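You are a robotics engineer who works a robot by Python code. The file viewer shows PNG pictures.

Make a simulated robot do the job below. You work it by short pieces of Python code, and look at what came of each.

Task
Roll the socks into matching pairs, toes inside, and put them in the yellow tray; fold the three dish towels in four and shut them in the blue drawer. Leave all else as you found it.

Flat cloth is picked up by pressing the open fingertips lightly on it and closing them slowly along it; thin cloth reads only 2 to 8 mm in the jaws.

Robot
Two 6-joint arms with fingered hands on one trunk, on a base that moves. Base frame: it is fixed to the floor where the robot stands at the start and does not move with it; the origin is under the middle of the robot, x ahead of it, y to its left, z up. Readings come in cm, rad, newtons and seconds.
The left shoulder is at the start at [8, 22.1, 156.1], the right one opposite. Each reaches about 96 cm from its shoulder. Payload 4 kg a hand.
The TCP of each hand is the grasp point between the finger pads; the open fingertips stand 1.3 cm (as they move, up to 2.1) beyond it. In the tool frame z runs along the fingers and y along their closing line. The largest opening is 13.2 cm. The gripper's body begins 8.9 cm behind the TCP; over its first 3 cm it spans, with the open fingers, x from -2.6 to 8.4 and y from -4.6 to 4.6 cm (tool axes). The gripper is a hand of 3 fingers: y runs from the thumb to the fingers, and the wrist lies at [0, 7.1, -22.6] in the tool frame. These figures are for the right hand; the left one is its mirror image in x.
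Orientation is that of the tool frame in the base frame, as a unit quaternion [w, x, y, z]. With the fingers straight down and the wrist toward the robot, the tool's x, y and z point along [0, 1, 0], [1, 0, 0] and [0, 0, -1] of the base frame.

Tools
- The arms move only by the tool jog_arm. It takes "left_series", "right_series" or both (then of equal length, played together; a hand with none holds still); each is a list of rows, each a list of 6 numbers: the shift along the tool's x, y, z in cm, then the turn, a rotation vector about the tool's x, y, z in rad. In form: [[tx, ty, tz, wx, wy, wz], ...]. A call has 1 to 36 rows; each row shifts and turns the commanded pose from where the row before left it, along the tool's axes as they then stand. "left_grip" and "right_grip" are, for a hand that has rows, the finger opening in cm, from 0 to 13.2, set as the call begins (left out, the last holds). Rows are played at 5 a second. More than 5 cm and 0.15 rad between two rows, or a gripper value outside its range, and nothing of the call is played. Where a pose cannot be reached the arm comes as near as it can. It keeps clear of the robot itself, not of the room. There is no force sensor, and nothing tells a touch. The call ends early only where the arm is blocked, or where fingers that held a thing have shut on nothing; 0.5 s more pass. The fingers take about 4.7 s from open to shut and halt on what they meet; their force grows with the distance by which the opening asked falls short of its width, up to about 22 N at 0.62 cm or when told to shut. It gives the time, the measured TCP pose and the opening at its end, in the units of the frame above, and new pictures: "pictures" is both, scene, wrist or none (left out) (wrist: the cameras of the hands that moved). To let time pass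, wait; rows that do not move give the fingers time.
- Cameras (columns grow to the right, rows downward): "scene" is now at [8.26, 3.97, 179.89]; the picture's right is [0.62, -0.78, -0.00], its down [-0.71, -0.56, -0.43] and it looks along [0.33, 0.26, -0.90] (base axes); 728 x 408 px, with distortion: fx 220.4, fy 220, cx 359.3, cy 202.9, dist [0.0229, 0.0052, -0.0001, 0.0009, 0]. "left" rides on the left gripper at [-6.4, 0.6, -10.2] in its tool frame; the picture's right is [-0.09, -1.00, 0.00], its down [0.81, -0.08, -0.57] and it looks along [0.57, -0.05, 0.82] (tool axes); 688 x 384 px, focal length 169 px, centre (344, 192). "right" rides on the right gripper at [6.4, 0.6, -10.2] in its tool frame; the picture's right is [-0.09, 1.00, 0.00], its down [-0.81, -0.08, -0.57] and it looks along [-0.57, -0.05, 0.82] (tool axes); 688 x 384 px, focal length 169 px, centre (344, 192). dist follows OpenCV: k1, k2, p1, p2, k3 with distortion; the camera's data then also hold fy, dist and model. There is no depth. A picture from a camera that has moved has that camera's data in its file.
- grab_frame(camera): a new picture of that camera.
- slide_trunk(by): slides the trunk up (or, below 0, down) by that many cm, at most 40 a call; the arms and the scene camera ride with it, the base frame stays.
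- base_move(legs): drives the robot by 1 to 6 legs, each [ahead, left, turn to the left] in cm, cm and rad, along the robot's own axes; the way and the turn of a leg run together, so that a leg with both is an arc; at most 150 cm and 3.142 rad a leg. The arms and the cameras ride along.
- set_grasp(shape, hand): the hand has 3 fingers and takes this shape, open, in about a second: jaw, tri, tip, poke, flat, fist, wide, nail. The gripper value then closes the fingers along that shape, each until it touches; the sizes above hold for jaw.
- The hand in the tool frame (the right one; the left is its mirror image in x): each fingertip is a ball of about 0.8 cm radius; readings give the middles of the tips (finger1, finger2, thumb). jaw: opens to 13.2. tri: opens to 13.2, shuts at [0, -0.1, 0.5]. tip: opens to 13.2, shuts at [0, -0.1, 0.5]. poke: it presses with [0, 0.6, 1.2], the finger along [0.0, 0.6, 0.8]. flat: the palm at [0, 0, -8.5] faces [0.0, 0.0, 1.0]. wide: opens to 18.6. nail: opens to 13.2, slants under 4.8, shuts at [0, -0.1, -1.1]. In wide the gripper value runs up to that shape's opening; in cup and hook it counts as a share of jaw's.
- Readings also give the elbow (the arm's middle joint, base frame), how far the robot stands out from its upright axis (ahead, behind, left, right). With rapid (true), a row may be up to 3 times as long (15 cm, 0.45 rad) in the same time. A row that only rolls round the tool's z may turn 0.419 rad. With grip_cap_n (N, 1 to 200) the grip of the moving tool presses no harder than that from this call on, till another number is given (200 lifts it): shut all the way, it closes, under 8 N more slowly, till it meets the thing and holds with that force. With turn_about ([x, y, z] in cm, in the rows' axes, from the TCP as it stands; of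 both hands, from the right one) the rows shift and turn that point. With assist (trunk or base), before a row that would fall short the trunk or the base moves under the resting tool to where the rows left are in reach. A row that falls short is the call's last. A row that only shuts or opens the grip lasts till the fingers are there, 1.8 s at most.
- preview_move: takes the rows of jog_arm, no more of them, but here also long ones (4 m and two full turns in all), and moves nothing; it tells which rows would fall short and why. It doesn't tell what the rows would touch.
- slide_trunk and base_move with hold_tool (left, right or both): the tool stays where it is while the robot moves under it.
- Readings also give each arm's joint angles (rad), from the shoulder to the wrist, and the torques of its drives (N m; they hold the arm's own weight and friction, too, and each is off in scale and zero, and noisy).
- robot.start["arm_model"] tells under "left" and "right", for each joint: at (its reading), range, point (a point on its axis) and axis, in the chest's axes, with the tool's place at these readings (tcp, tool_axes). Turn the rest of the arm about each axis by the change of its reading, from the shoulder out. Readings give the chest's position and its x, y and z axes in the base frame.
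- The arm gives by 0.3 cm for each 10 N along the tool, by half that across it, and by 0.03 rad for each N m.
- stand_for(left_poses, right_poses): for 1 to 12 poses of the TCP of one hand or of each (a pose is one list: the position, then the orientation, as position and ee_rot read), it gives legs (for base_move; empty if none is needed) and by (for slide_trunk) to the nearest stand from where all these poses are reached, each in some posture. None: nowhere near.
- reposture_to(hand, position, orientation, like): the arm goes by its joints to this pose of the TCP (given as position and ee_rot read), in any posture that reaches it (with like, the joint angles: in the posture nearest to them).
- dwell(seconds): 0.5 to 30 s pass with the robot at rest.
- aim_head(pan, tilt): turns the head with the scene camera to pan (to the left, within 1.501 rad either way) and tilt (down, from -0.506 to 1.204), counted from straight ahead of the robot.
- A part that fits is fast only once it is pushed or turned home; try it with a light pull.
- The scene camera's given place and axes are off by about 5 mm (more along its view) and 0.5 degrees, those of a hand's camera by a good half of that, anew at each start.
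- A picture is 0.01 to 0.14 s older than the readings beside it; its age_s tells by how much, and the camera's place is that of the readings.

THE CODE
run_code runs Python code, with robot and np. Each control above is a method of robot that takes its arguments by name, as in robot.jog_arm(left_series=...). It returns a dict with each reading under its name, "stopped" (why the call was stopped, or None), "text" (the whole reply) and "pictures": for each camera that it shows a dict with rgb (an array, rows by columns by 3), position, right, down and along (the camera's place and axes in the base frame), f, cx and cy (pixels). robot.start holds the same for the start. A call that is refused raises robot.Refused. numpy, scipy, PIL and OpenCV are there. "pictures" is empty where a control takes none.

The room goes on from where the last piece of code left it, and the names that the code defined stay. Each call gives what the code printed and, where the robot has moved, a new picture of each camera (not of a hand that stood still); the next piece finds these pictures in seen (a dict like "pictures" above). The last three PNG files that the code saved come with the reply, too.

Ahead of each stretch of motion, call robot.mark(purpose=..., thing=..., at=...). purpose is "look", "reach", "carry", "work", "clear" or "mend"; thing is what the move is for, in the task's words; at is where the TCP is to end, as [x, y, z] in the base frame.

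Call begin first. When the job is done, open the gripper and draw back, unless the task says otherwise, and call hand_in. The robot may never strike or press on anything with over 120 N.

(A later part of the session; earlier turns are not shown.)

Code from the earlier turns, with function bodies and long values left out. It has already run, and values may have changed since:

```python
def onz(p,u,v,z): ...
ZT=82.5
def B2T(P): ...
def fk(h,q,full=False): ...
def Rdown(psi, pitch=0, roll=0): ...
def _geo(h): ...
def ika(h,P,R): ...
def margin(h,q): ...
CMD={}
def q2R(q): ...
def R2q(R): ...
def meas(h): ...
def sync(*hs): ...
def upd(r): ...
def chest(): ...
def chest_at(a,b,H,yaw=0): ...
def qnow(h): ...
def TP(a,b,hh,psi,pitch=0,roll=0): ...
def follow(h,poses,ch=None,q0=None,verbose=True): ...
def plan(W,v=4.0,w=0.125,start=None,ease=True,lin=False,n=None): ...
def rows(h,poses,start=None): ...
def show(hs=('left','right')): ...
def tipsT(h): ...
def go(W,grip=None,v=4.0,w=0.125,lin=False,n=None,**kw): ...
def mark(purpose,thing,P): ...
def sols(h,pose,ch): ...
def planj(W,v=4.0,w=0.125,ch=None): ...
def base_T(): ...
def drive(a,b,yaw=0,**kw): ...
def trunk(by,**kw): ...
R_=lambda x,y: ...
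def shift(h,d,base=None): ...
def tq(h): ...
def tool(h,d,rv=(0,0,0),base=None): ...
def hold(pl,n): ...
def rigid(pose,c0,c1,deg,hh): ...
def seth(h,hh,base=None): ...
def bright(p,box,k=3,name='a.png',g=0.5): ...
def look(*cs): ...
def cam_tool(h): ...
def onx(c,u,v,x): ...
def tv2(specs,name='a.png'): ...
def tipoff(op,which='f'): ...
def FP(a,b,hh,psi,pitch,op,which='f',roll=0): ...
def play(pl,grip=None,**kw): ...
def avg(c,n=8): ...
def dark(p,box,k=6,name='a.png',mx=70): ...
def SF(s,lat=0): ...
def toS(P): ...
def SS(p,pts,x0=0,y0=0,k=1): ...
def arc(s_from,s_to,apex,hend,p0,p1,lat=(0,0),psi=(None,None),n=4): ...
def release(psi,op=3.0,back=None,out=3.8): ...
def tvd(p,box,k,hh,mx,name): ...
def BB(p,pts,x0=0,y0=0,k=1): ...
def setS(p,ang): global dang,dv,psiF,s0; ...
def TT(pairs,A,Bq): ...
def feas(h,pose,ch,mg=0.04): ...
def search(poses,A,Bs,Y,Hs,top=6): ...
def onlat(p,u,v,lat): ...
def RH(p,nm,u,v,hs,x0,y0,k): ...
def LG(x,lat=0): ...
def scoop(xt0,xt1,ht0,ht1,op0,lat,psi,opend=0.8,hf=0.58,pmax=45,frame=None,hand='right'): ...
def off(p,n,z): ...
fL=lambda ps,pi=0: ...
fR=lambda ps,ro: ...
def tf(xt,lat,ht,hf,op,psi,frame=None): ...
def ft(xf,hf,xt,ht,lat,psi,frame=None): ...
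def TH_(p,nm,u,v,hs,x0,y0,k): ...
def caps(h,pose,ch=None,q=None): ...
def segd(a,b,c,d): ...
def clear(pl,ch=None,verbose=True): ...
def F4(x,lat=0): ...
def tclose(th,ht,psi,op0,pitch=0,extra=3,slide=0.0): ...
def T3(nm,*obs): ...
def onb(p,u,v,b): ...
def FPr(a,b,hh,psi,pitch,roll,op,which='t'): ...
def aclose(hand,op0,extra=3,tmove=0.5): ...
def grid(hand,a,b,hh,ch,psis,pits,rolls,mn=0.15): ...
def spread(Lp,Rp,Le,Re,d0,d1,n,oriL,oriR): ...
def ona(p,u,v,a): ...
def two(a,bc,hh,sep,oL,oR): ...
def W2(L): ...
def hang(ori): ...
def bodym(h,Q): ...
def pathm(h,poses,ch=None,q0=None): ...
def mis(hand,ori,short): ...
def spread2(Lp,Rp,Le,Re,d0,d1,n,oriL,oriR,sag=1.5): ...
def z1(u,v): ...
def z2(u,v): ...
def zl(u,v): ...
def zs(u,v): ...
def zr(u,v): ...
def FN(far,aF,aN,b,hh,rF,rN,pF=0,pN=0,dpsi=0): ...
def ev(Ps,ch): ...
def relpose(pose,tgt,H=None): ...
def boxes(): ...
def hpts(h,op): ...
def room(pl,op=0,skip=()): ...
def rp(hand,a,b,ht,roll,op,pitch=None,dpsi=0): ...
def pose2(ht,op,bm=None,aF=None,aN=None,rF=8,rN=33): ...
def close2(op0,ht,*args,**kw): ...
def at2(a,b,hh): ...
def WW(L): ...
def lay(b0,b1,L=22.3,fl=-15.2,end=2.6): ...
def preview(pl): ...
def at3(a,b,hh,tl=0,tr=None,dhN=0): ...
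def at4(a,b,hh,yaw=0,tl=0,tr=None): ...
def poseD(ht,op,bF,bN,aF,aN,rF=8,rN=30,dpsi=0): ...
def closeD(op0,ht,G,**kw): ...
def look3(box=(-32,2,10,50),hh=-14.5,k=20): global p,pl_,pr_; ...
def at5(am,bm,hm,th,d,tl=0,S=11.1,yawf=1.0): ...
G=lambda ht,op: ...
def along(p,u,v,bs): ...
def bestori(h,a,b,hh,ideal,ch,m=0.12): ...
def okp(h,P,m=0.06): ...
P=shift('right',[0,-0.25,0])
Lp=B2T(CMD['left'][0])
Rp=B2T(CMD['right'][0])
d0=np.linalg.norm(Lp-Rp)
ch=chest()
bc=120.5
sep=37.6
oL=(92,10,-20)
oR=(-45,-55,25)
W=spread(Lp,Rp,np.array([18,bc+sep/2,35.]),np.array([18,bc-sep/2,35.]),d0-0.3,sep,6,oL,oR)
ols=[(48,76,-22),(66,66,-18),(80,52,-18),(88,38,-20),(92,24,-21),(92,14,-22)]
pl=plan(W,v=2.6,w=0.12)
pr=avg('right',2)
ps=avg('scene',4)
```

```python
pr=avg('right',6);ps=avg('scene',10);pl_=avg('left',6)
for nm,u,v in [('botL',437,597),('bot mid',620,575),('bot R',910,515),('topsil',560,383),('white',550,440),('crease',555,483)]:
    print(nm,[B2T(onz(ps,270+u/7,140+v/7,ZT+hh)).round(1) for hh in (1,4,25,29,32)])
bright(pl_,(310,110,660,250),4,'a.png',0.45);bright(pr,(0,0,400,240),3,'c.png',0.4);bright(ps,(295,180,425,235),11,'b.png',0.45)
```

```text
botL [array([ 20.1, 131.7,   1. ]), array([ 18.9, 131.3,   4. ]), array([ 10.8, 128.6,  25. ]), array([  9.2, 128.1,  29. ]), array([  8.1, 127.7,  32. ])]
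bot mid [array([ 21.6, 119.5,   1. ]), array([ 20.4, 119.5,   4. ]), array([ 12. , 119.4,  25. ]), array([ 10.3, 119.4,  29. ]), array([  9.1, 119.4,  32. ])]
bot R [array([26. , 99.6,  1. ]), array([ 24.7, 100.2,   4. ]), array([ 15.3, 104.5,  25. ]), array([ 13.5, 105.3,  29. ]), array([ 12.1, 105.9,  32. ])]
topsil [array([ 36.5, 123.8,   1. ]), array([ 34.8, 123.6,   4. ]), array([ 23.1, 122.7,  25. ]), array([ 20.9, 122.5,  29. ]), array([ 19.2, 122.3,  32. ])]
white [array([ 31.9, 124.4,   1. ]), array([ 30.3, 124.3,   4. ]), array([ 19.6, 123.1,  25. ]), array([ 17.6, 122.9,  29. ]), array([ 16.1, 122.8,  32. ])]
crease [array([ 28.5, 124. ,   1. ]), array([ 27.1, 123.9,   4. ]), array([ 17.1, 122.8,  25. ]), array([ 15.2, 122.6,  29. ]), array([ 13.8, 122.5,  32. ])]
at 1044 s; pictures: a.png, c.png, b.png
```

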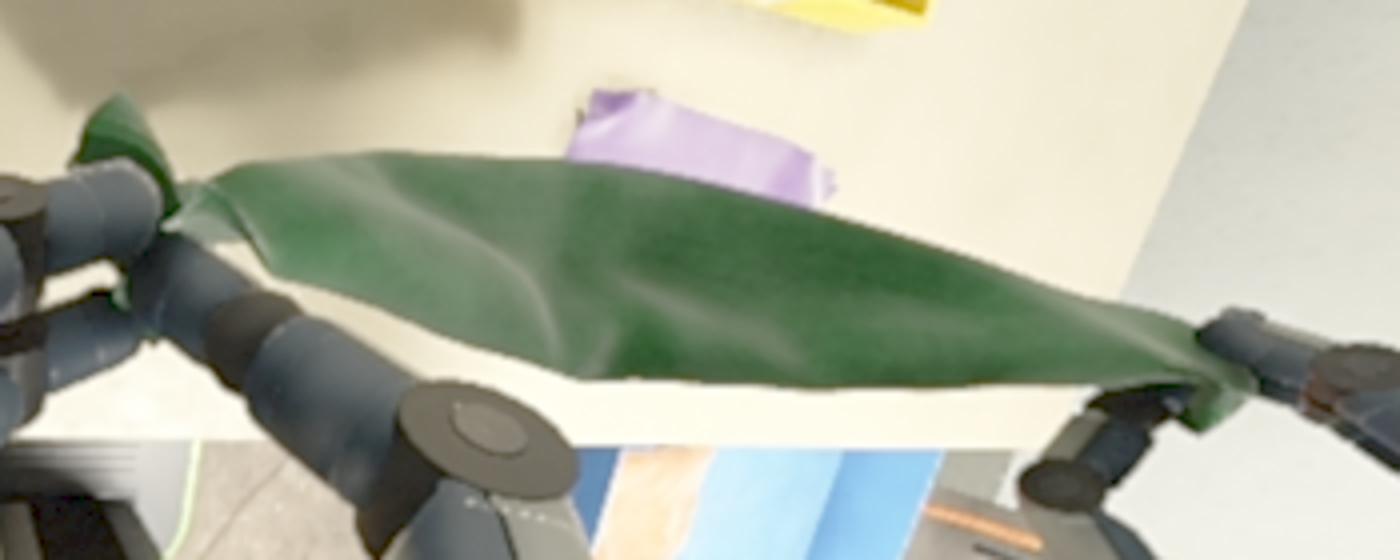

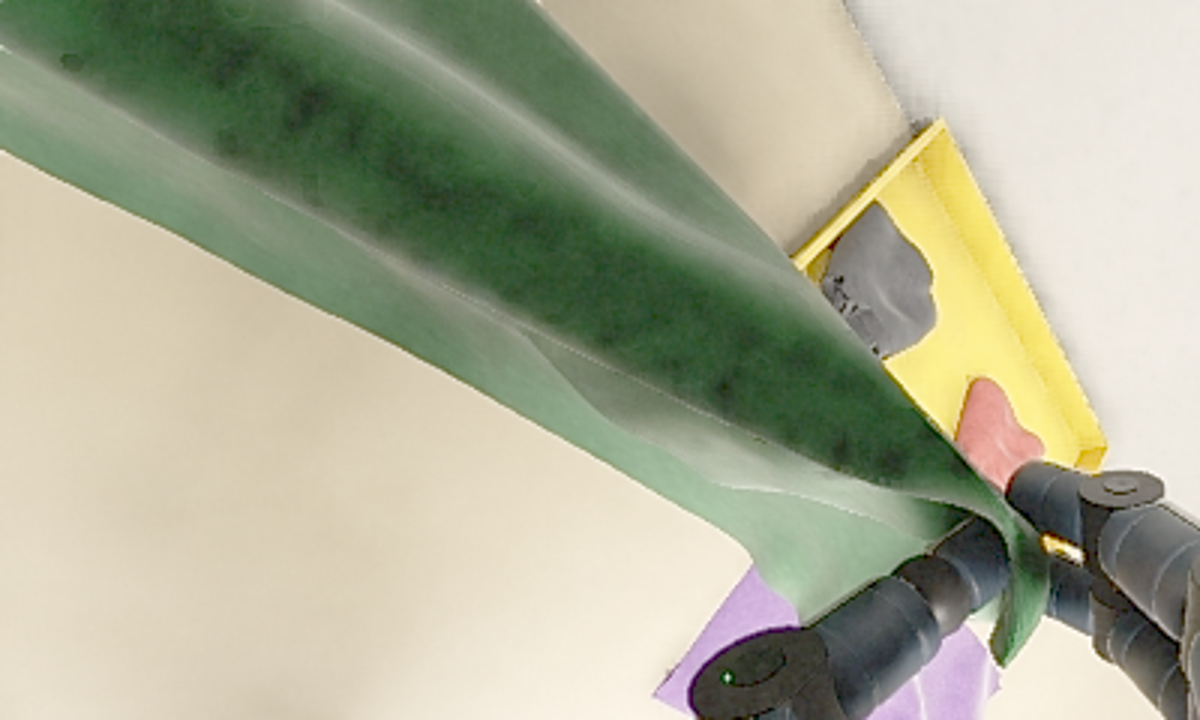

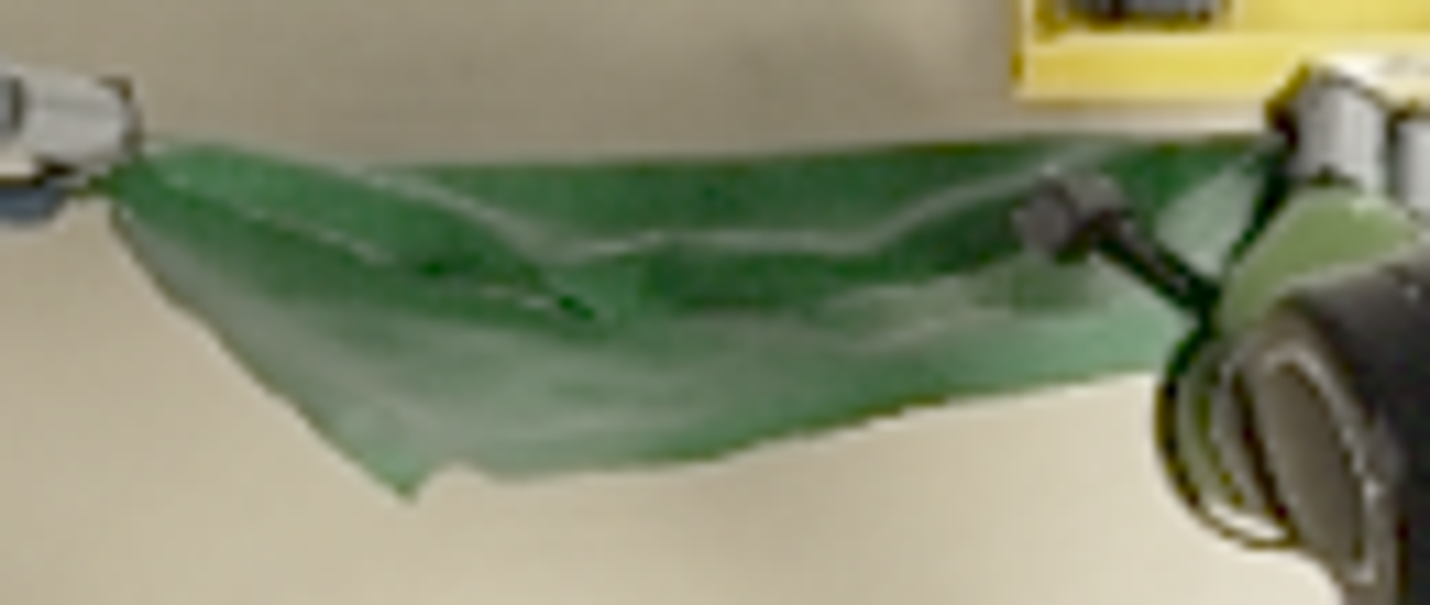

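```python
sep=39.8
W={'left':[TP(18,bc+sep/2,35,92,14,-22)],'right':[TP(18,bc-sep/2,35,*oR)]}
r=play(plan(W,n=4))
upd(robot.dwell(seconds=1.0))
pr=avg('right',6);ps=avg('scene',10);pl_=avg('left',6)
bright(pl_,(290,110,688,250),3,'a.png',0.45);bright(pr,(0,0,400,240),3,'c.png',0.4);bright(ps,(285,180,425,235),10,'b.png',0.45)
```

```text
left T [ 17.97 140.35  35.05] err [-0.04 -0.05  0.05] rot 0.004 open 0.0 tips h [34.9  34.03 34.97]
right T [ 18.02 100.71  35.02] err [0.03 0.11 0.02] rot 0.003 open 0.0 tips h [35.33 34.8  34.11]
at 1047 s; pictures: scene, right, left, a.png, c.png, b.png
```

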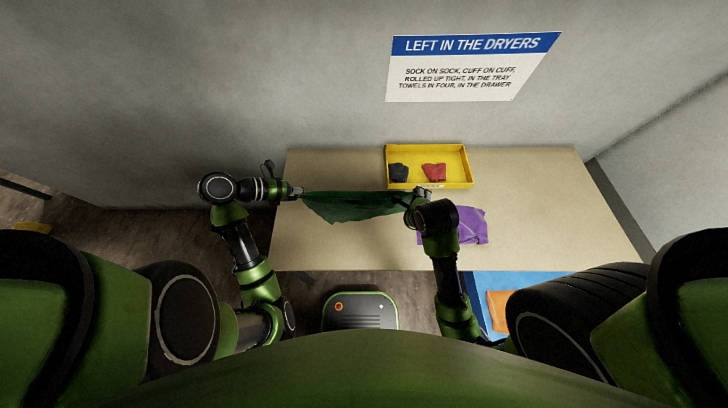

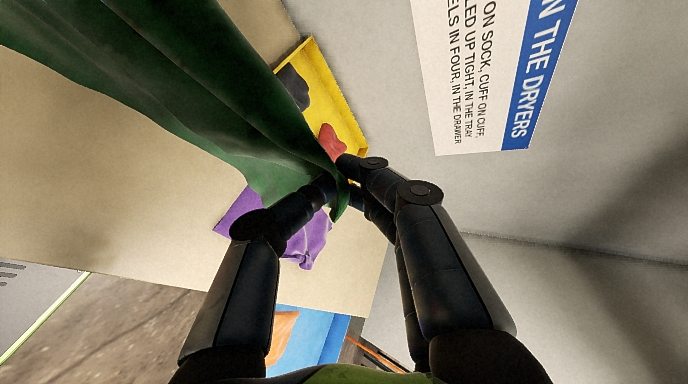

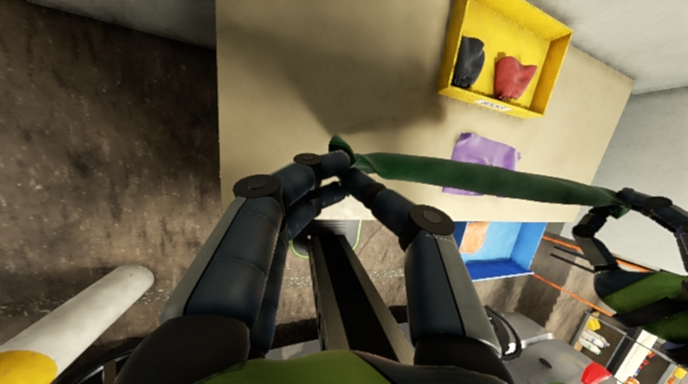

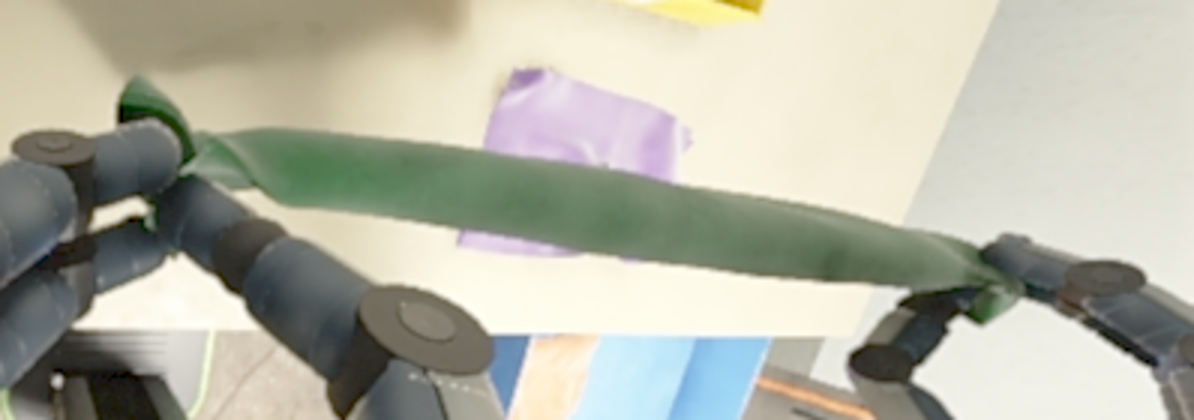

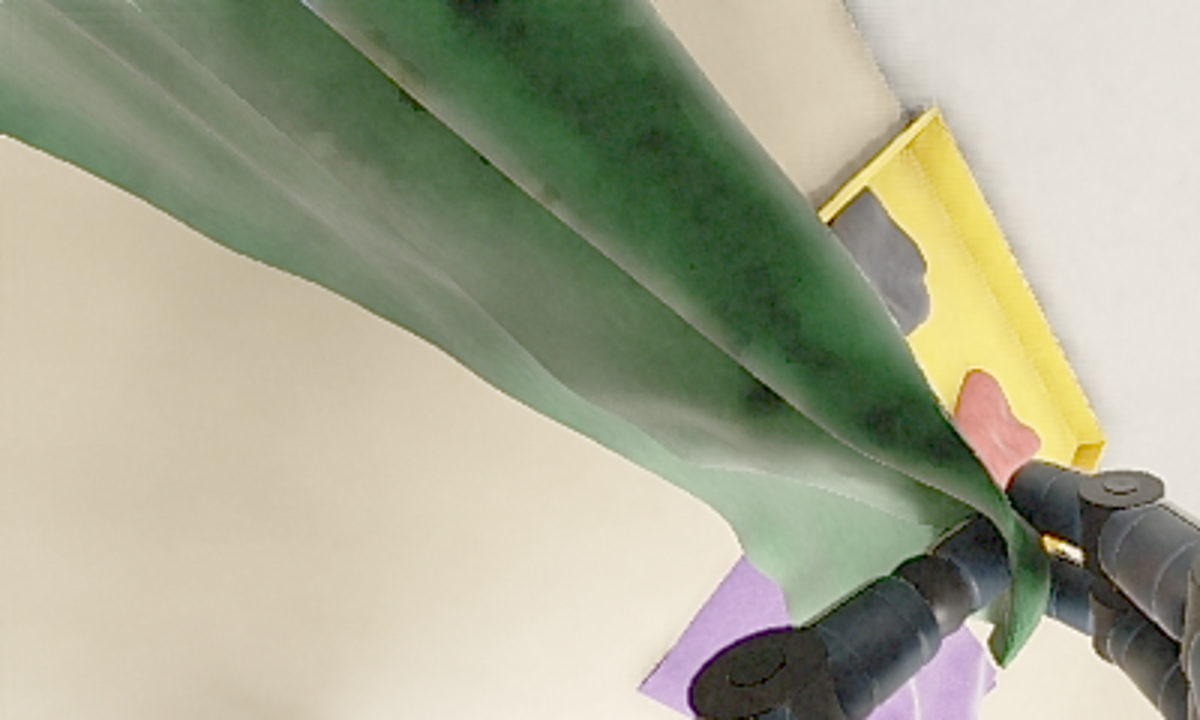

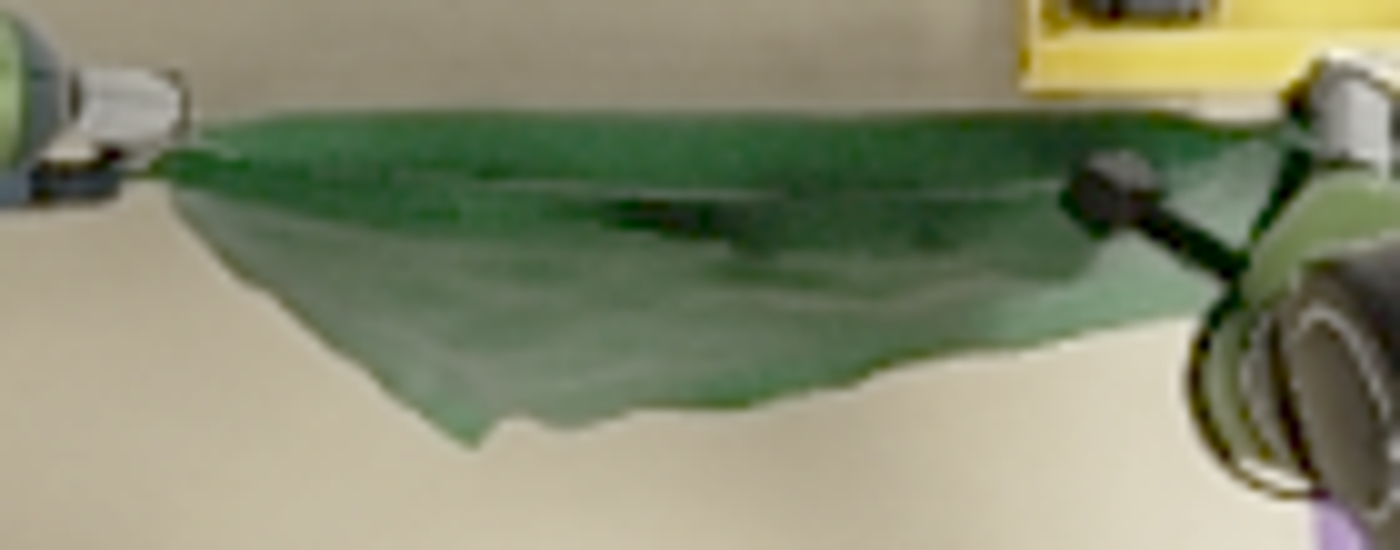

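```python
for nm,u,v in [('e0',0,135),('e1',230,245),('e2',440,348),('e3',700,497),('e4',740,550),('corner',790,625)]:
    print(nm,[B2T(onz(pr,u/3,v/3,ZT+hh)).round(1) for hh in (0,3,6,9,12)])
for nm,u,v in [('botL',475,447),('b1',730,407),('b2',950,355),('b3',1180,315),('leftedge',300,320)]:
    print(nm,[B2T(onz(ps,285+u/10,180+v/10,ZT+hh)).round(1) for hh in (0,3,6,9,12,18)])
bright(pl_,(200,0,500,250),4,'a.png',0.8)
```

```text
e0 [array([ 19.9, 123.4,   0. ]), array([ 19.4, 122.4,   3. ]), array([ 18.9, 121.3,   6. ]), array([ 18.4, 120.3,   9. ]), array([ 17.8, 119.2,  12. ])]
e1 [array([ 21.1, 118.7,   0. ]), array([ 20.5, 118. ,   3. ]), array([ 19.9, 117.3,   6. ]), array([ 19.3, 116.5,   9. ]), array([ 18.7, 115.8,  12. ])]
e2 [array([ 22.6, 112.4,   0. ]), array([ 21.9, 112.1,   3. ]), array([ 21.1, 111.8,   6. ]), array([ 20.4, 111.5,   9. ]), array([ 19.7, 111.3,  12. ])]
e3 [array([24.3, 98.4,  0. ]), array([23.4, 99.1,  3. ]), array([22.6, 99.8,  6. ]), array([ 21.8, 100.5,   9. ]), array([ 20.9, 101.2,  12. ])]
e4 [array([22.7, 93.9,  0. ]), array([22., 95.,  3.]), array([21.3, 96. ,  6. ]), array([20.5, 97. ,  9. ]), array([19.8, 98. , 12. ])]
corner [array([19.9, 87.1,  0. ]), array([19.4, 88.6,  3. ]), array([18.8, 90.1,  6. ]), array([18.3, 91.6,  9. ]), array([17.8, 93.1, 12. ])]
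botL [array([ 20.8, 131.8,   0. ]), array([ 19.6, 131.4,   3. ]), array([ 18.4, 131.1,   6. ]), array([ 17.3, 130.7,   9. ]), array([ 16.1, 130.3,  12. ]), array([ 13.7, 129.5,  18. ])]
b1 [array([ 22.8, 119.8,   0. ]), array([ 21.6, 119.8,   3. ]), array([ 20.3, 119.7,   6. ]), array([ 19.1, 119.7,   9. ]), array([ 17.9, 119.7,  12. ]), array([ 15.4, 119.7,  18. ])]
b2 [array([ 25.5, 109.2,   0. ]), array([ 24.2, 109.5,   3. ]), array([ 22.9, 109.8,   6. ]), array([ 21.5, 110.1,   9. ]), array([ 20.2, 110.4,  12. ]), array([ 17.6, 111. ,  18. ])]
b3 [array([27.6, 97.9,  0. ]), array([26.2, 98.5,  3. ]), array([24.8, 99.2,  6. ]), array([23.5, 99.8,  9. ]), array([ 22.1, 100.5,  12. ]), array([ 19.3, 101.8,  18. ])]
leftedge [array([ 27.4, 140.7,   0. ]), array([ 26., 140.,   3.]), array([ 24.7, 139.4,   6. ]), array([ 23.3, 138.7,   9. ]), array([ 21.9, 138.1,  12. ]), array([ 19.2, 136.7,  18. ])]
at 1047 s; pictures: a.png
```

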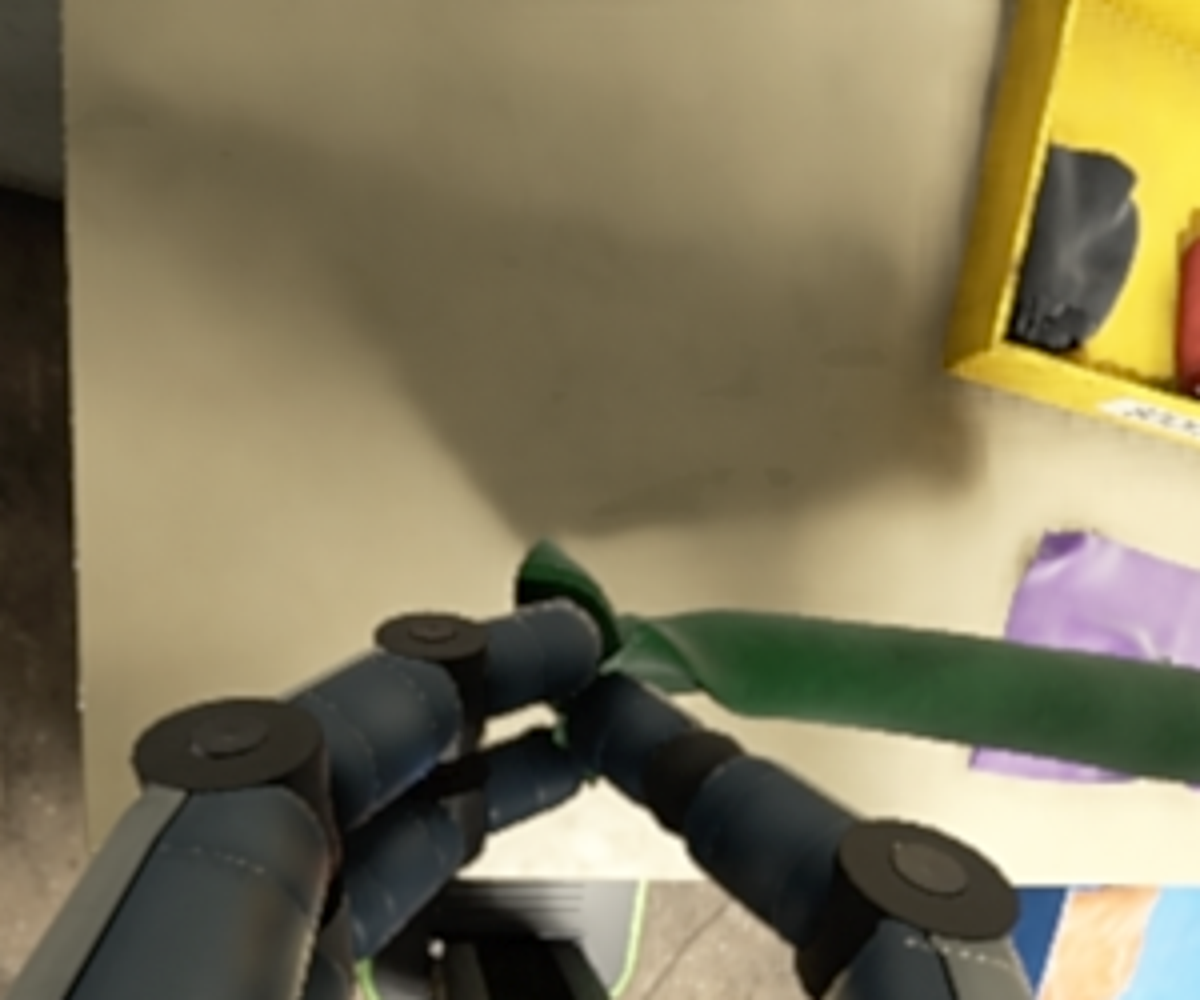

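```python
sep=39.6;bc=122.5
LW=[two(17,bc-0.8,29.5,sep,(92,12,-20),(-40,-55,20)),two(20,bc,25,sep,(92,10,-15),(-28,-50,12)),two(25,bc,20.5,sep,(92,10,-10),(-12,-44,4))]
pl=plan(W2(LW),v=1.8);print(pathm('left',pl['left']),pathm('right',pl['right']))
mark('mend','green dish towel',LW[-1][0])
r=play(pl)
pr=avg('right',4);ps=avg('scene',8);pl_=avg('left',4)
bright(ps,(285,160,435,260),8,'a.png',0.5)
tv2([(pr,(0,45,86,150),12,0,0.5),(pl_,(0,45,86,150),12,0,0.5)],'c.png')
tv2([(ps,(0,45,86,150),16,0,0.5)],'b.png')
```

```text
(0.12, 2.5, 0.08) (0.1, 3.2, 0.07)
left T [ 25.05 142.36  20.51] err [0.06 0.06 0.01] rot 0.007 open 0.0 tips h [20.11 19.73 20.37]
right T [ 24.97 102.77  20.52] err [-0.02  0.07  0.02] rot 0.003 open 0.0 tips h [20.4  20.36 19.6 ]
at 1050 s; pictures: scene, right, left, a.png, c.png, b.png
```

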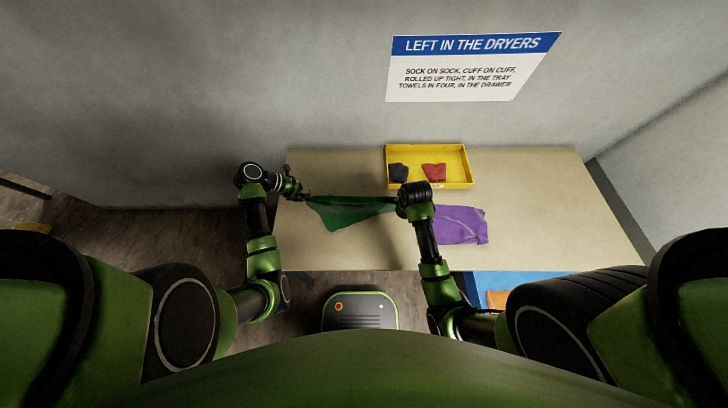

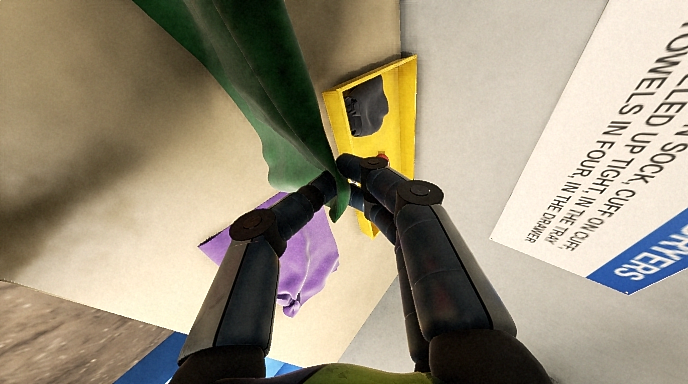

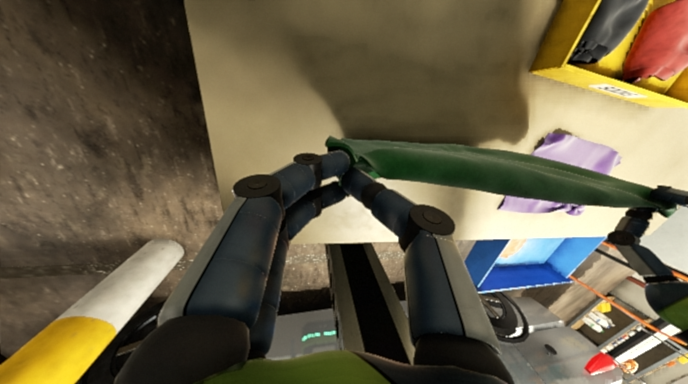

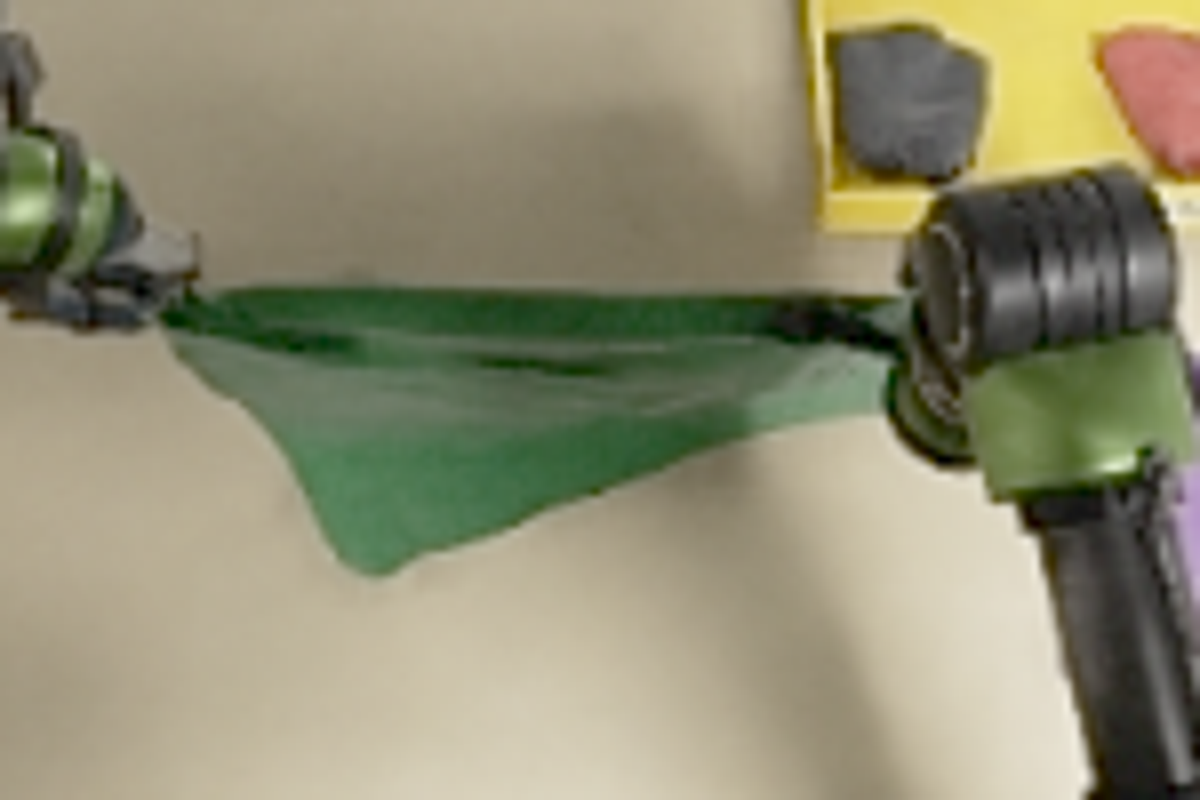

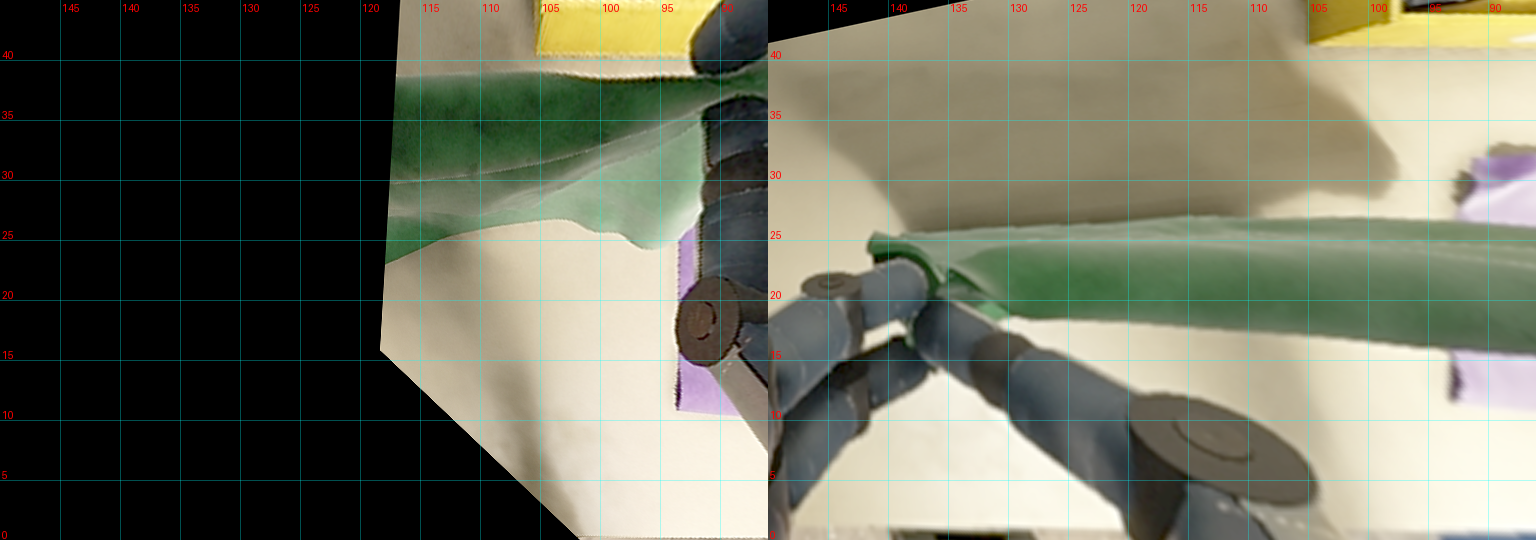

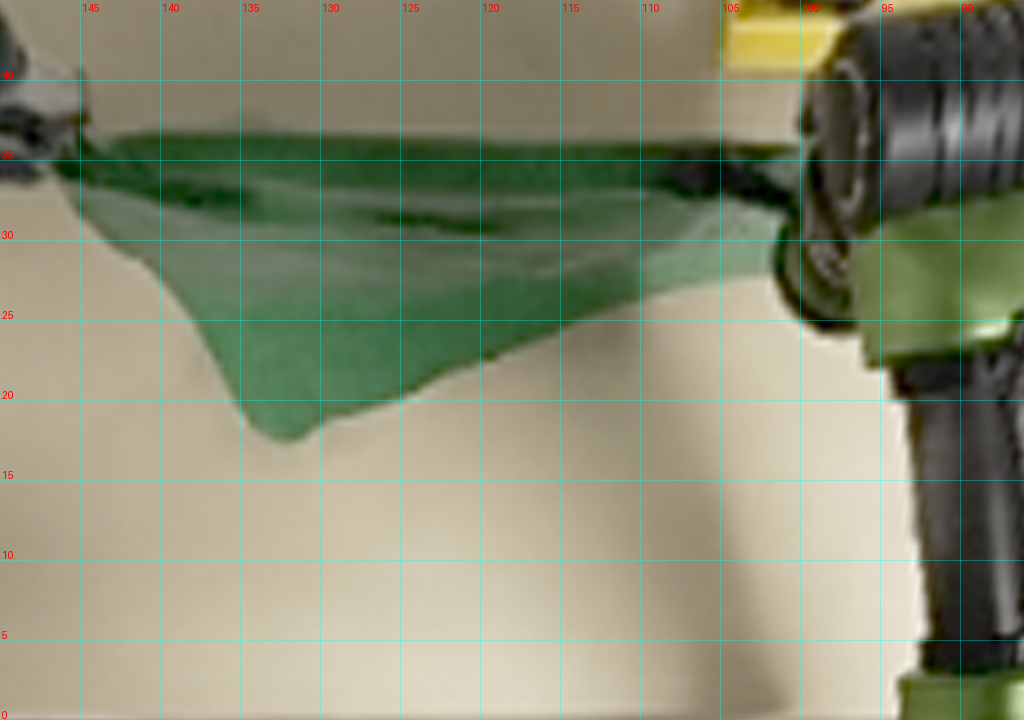

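```python
pr=avg('right',10);pl_=avg('left',10)
bright(pl_,(320,120,688,250),4,'a.png',0.4);bright(pr,(130,0,400,240),5,'c.png',0.38)
```

```text
at 1050 s; pictures: a.png, c.png
```

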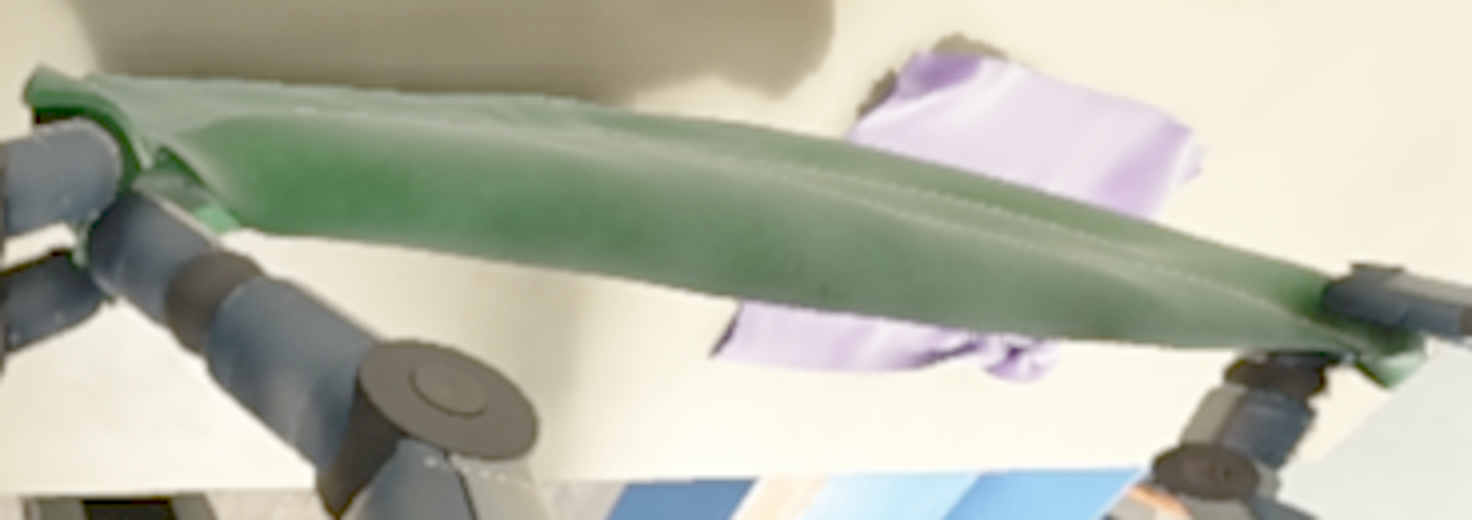

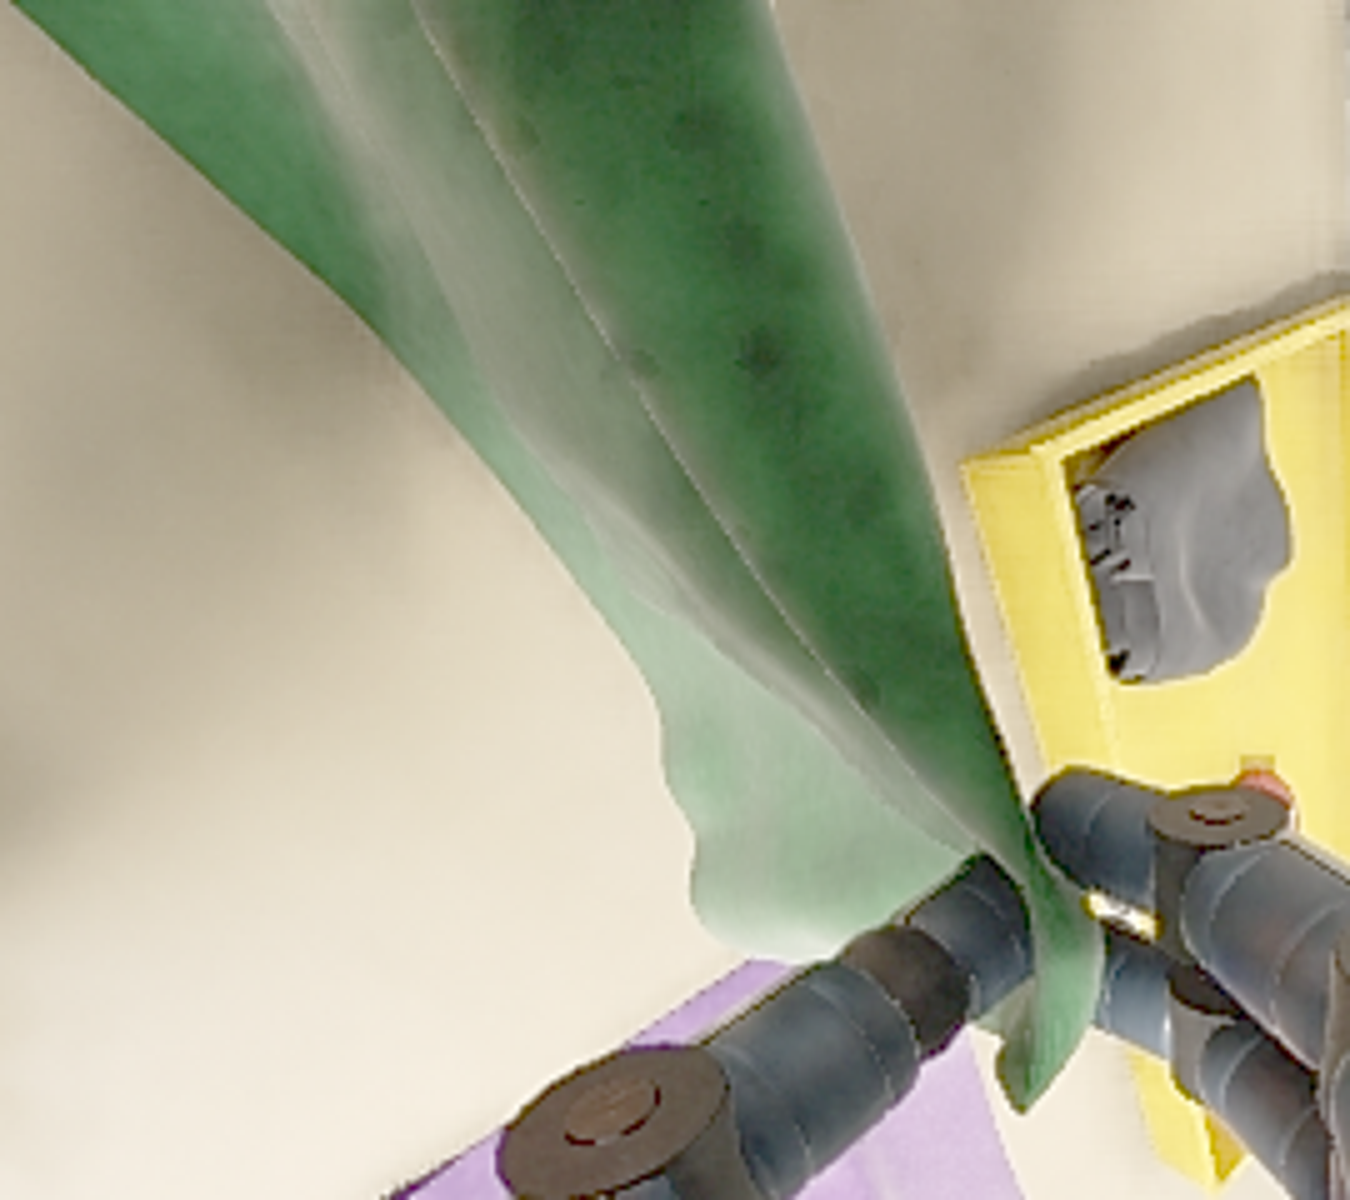

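```python
LW=[(TP(27.5,142.8,17.5,92,10,-8),TP(29,103.8,17,-6,-28,2)),(TP(30,143.3,14,92,10,-8),TP(32,104.5,13.5,-5,-10,2))]
pl=plan(W2(LW),v=1.6);print(pathm('left',pl['left']),pathm('right',pl['right']))
r=play(pl)
pr=avg('right',5);ps=avg('scene',8);pl_=avg('left',5)
bright(pr,(130,0,480,280),3,'a.png',0.42)
tv2([(pr,(5,45,88,120),20,0,0.5),(pl_,(5,45,88,150),16,0,0.5)],'c.png')
tv2([(ps,(0,45,86,150),16,0,0.5)],'b.png')
```

```text
(0.23, 9.1, 0.07) (-0.04, 3.1, 0.18)
right hand would fall short: row 6, 7 (row 6: joint 5 at its end (1 is at the shoulder); short by 0.5 cm and 0.052 rad; no clear posture reaches the last pose from here; it does with the base 21.2 cm ahead and -21.2 to the left; it does with the tool turned by [0.14, -0.227, 0.017] rad about the base axes; with assist the robot looks for a place from which the rows are in reach)
left fingertips at the last pose, as now bent (base frame): [[99.7, 127.4, 96.1], [97.3, 127.5, 95.8], [98.4, 126.4, 96.3]]
right fingertips at the last pose, as now bent (base frame): [[96.5, 89.5, 95.5], [96.0, 87.1,
left n 8 margins [1.58 1.26 0.87 1.95 0.23 1.52] maxstep 0.07 end [ 0.27  0.25  1.33  0.88 -1.65  1.33] min|q6| 1.65
right n 8 margins [ 1.69  1.09  0.66  2.72 -0.04  2.66] maxstep 0.18 end [-0.12  0.47  1.07  0.14 -2.04  0.22] min|q6| 1.80
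Traceback (most recent call last):
  File "code394", line 3, in <module>
    r=play(pl)
  File "code31", line 12, in play
    raise RuntimeError('preview says short')
RuntimeError: preview says short
at 1050 s; pictures: scene
```

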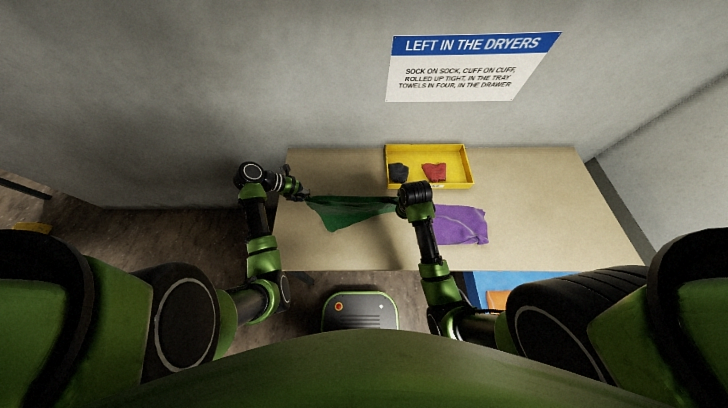

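```python
LW=[(TP(27.5,142.8,17.5,92,10,-8),TP(29,103.8,17,-10,-34,4)),(TP(30,143.3,14,92,10,-8),TP(32,104.5,13.5,-10,-21,6))]
pl=plan(W2(LW),v=1.6);print(pathm('left',pl['left']),pathm('right',pl['right']))
r=play(pl)
pr=avg('right',5);ps=avg('scene',8);pl_=avg('left',5)
bright(pr,(130,0,480,280),3,'a.png',0.42)
tv2([(pr,(5,45,88,120),20,0,0.5),(pl_,(5,45,88,150),16,0,0.5)],'c.png')
tv2([(ps,(0,45,86,150),16,0,0.5)],'b.png')
```

```text
(0.23, 9.1, 0.07) (0.09, 3.1, 0.12)
left T [ 30.05 143.41  14.03] err [0.06 0.1  0.03] rot 0.004 open 0.0 tips h [13.59 13.28 13.89]
right T [ 31.96 104.59  13.48] err [-0.03  0.1  -0.02] rot 0.004 open 0.0 tips h [13.11 12.99 12.72]
at 1053 s; pictures: scene, right, left, a.png, c.png, b.png
```

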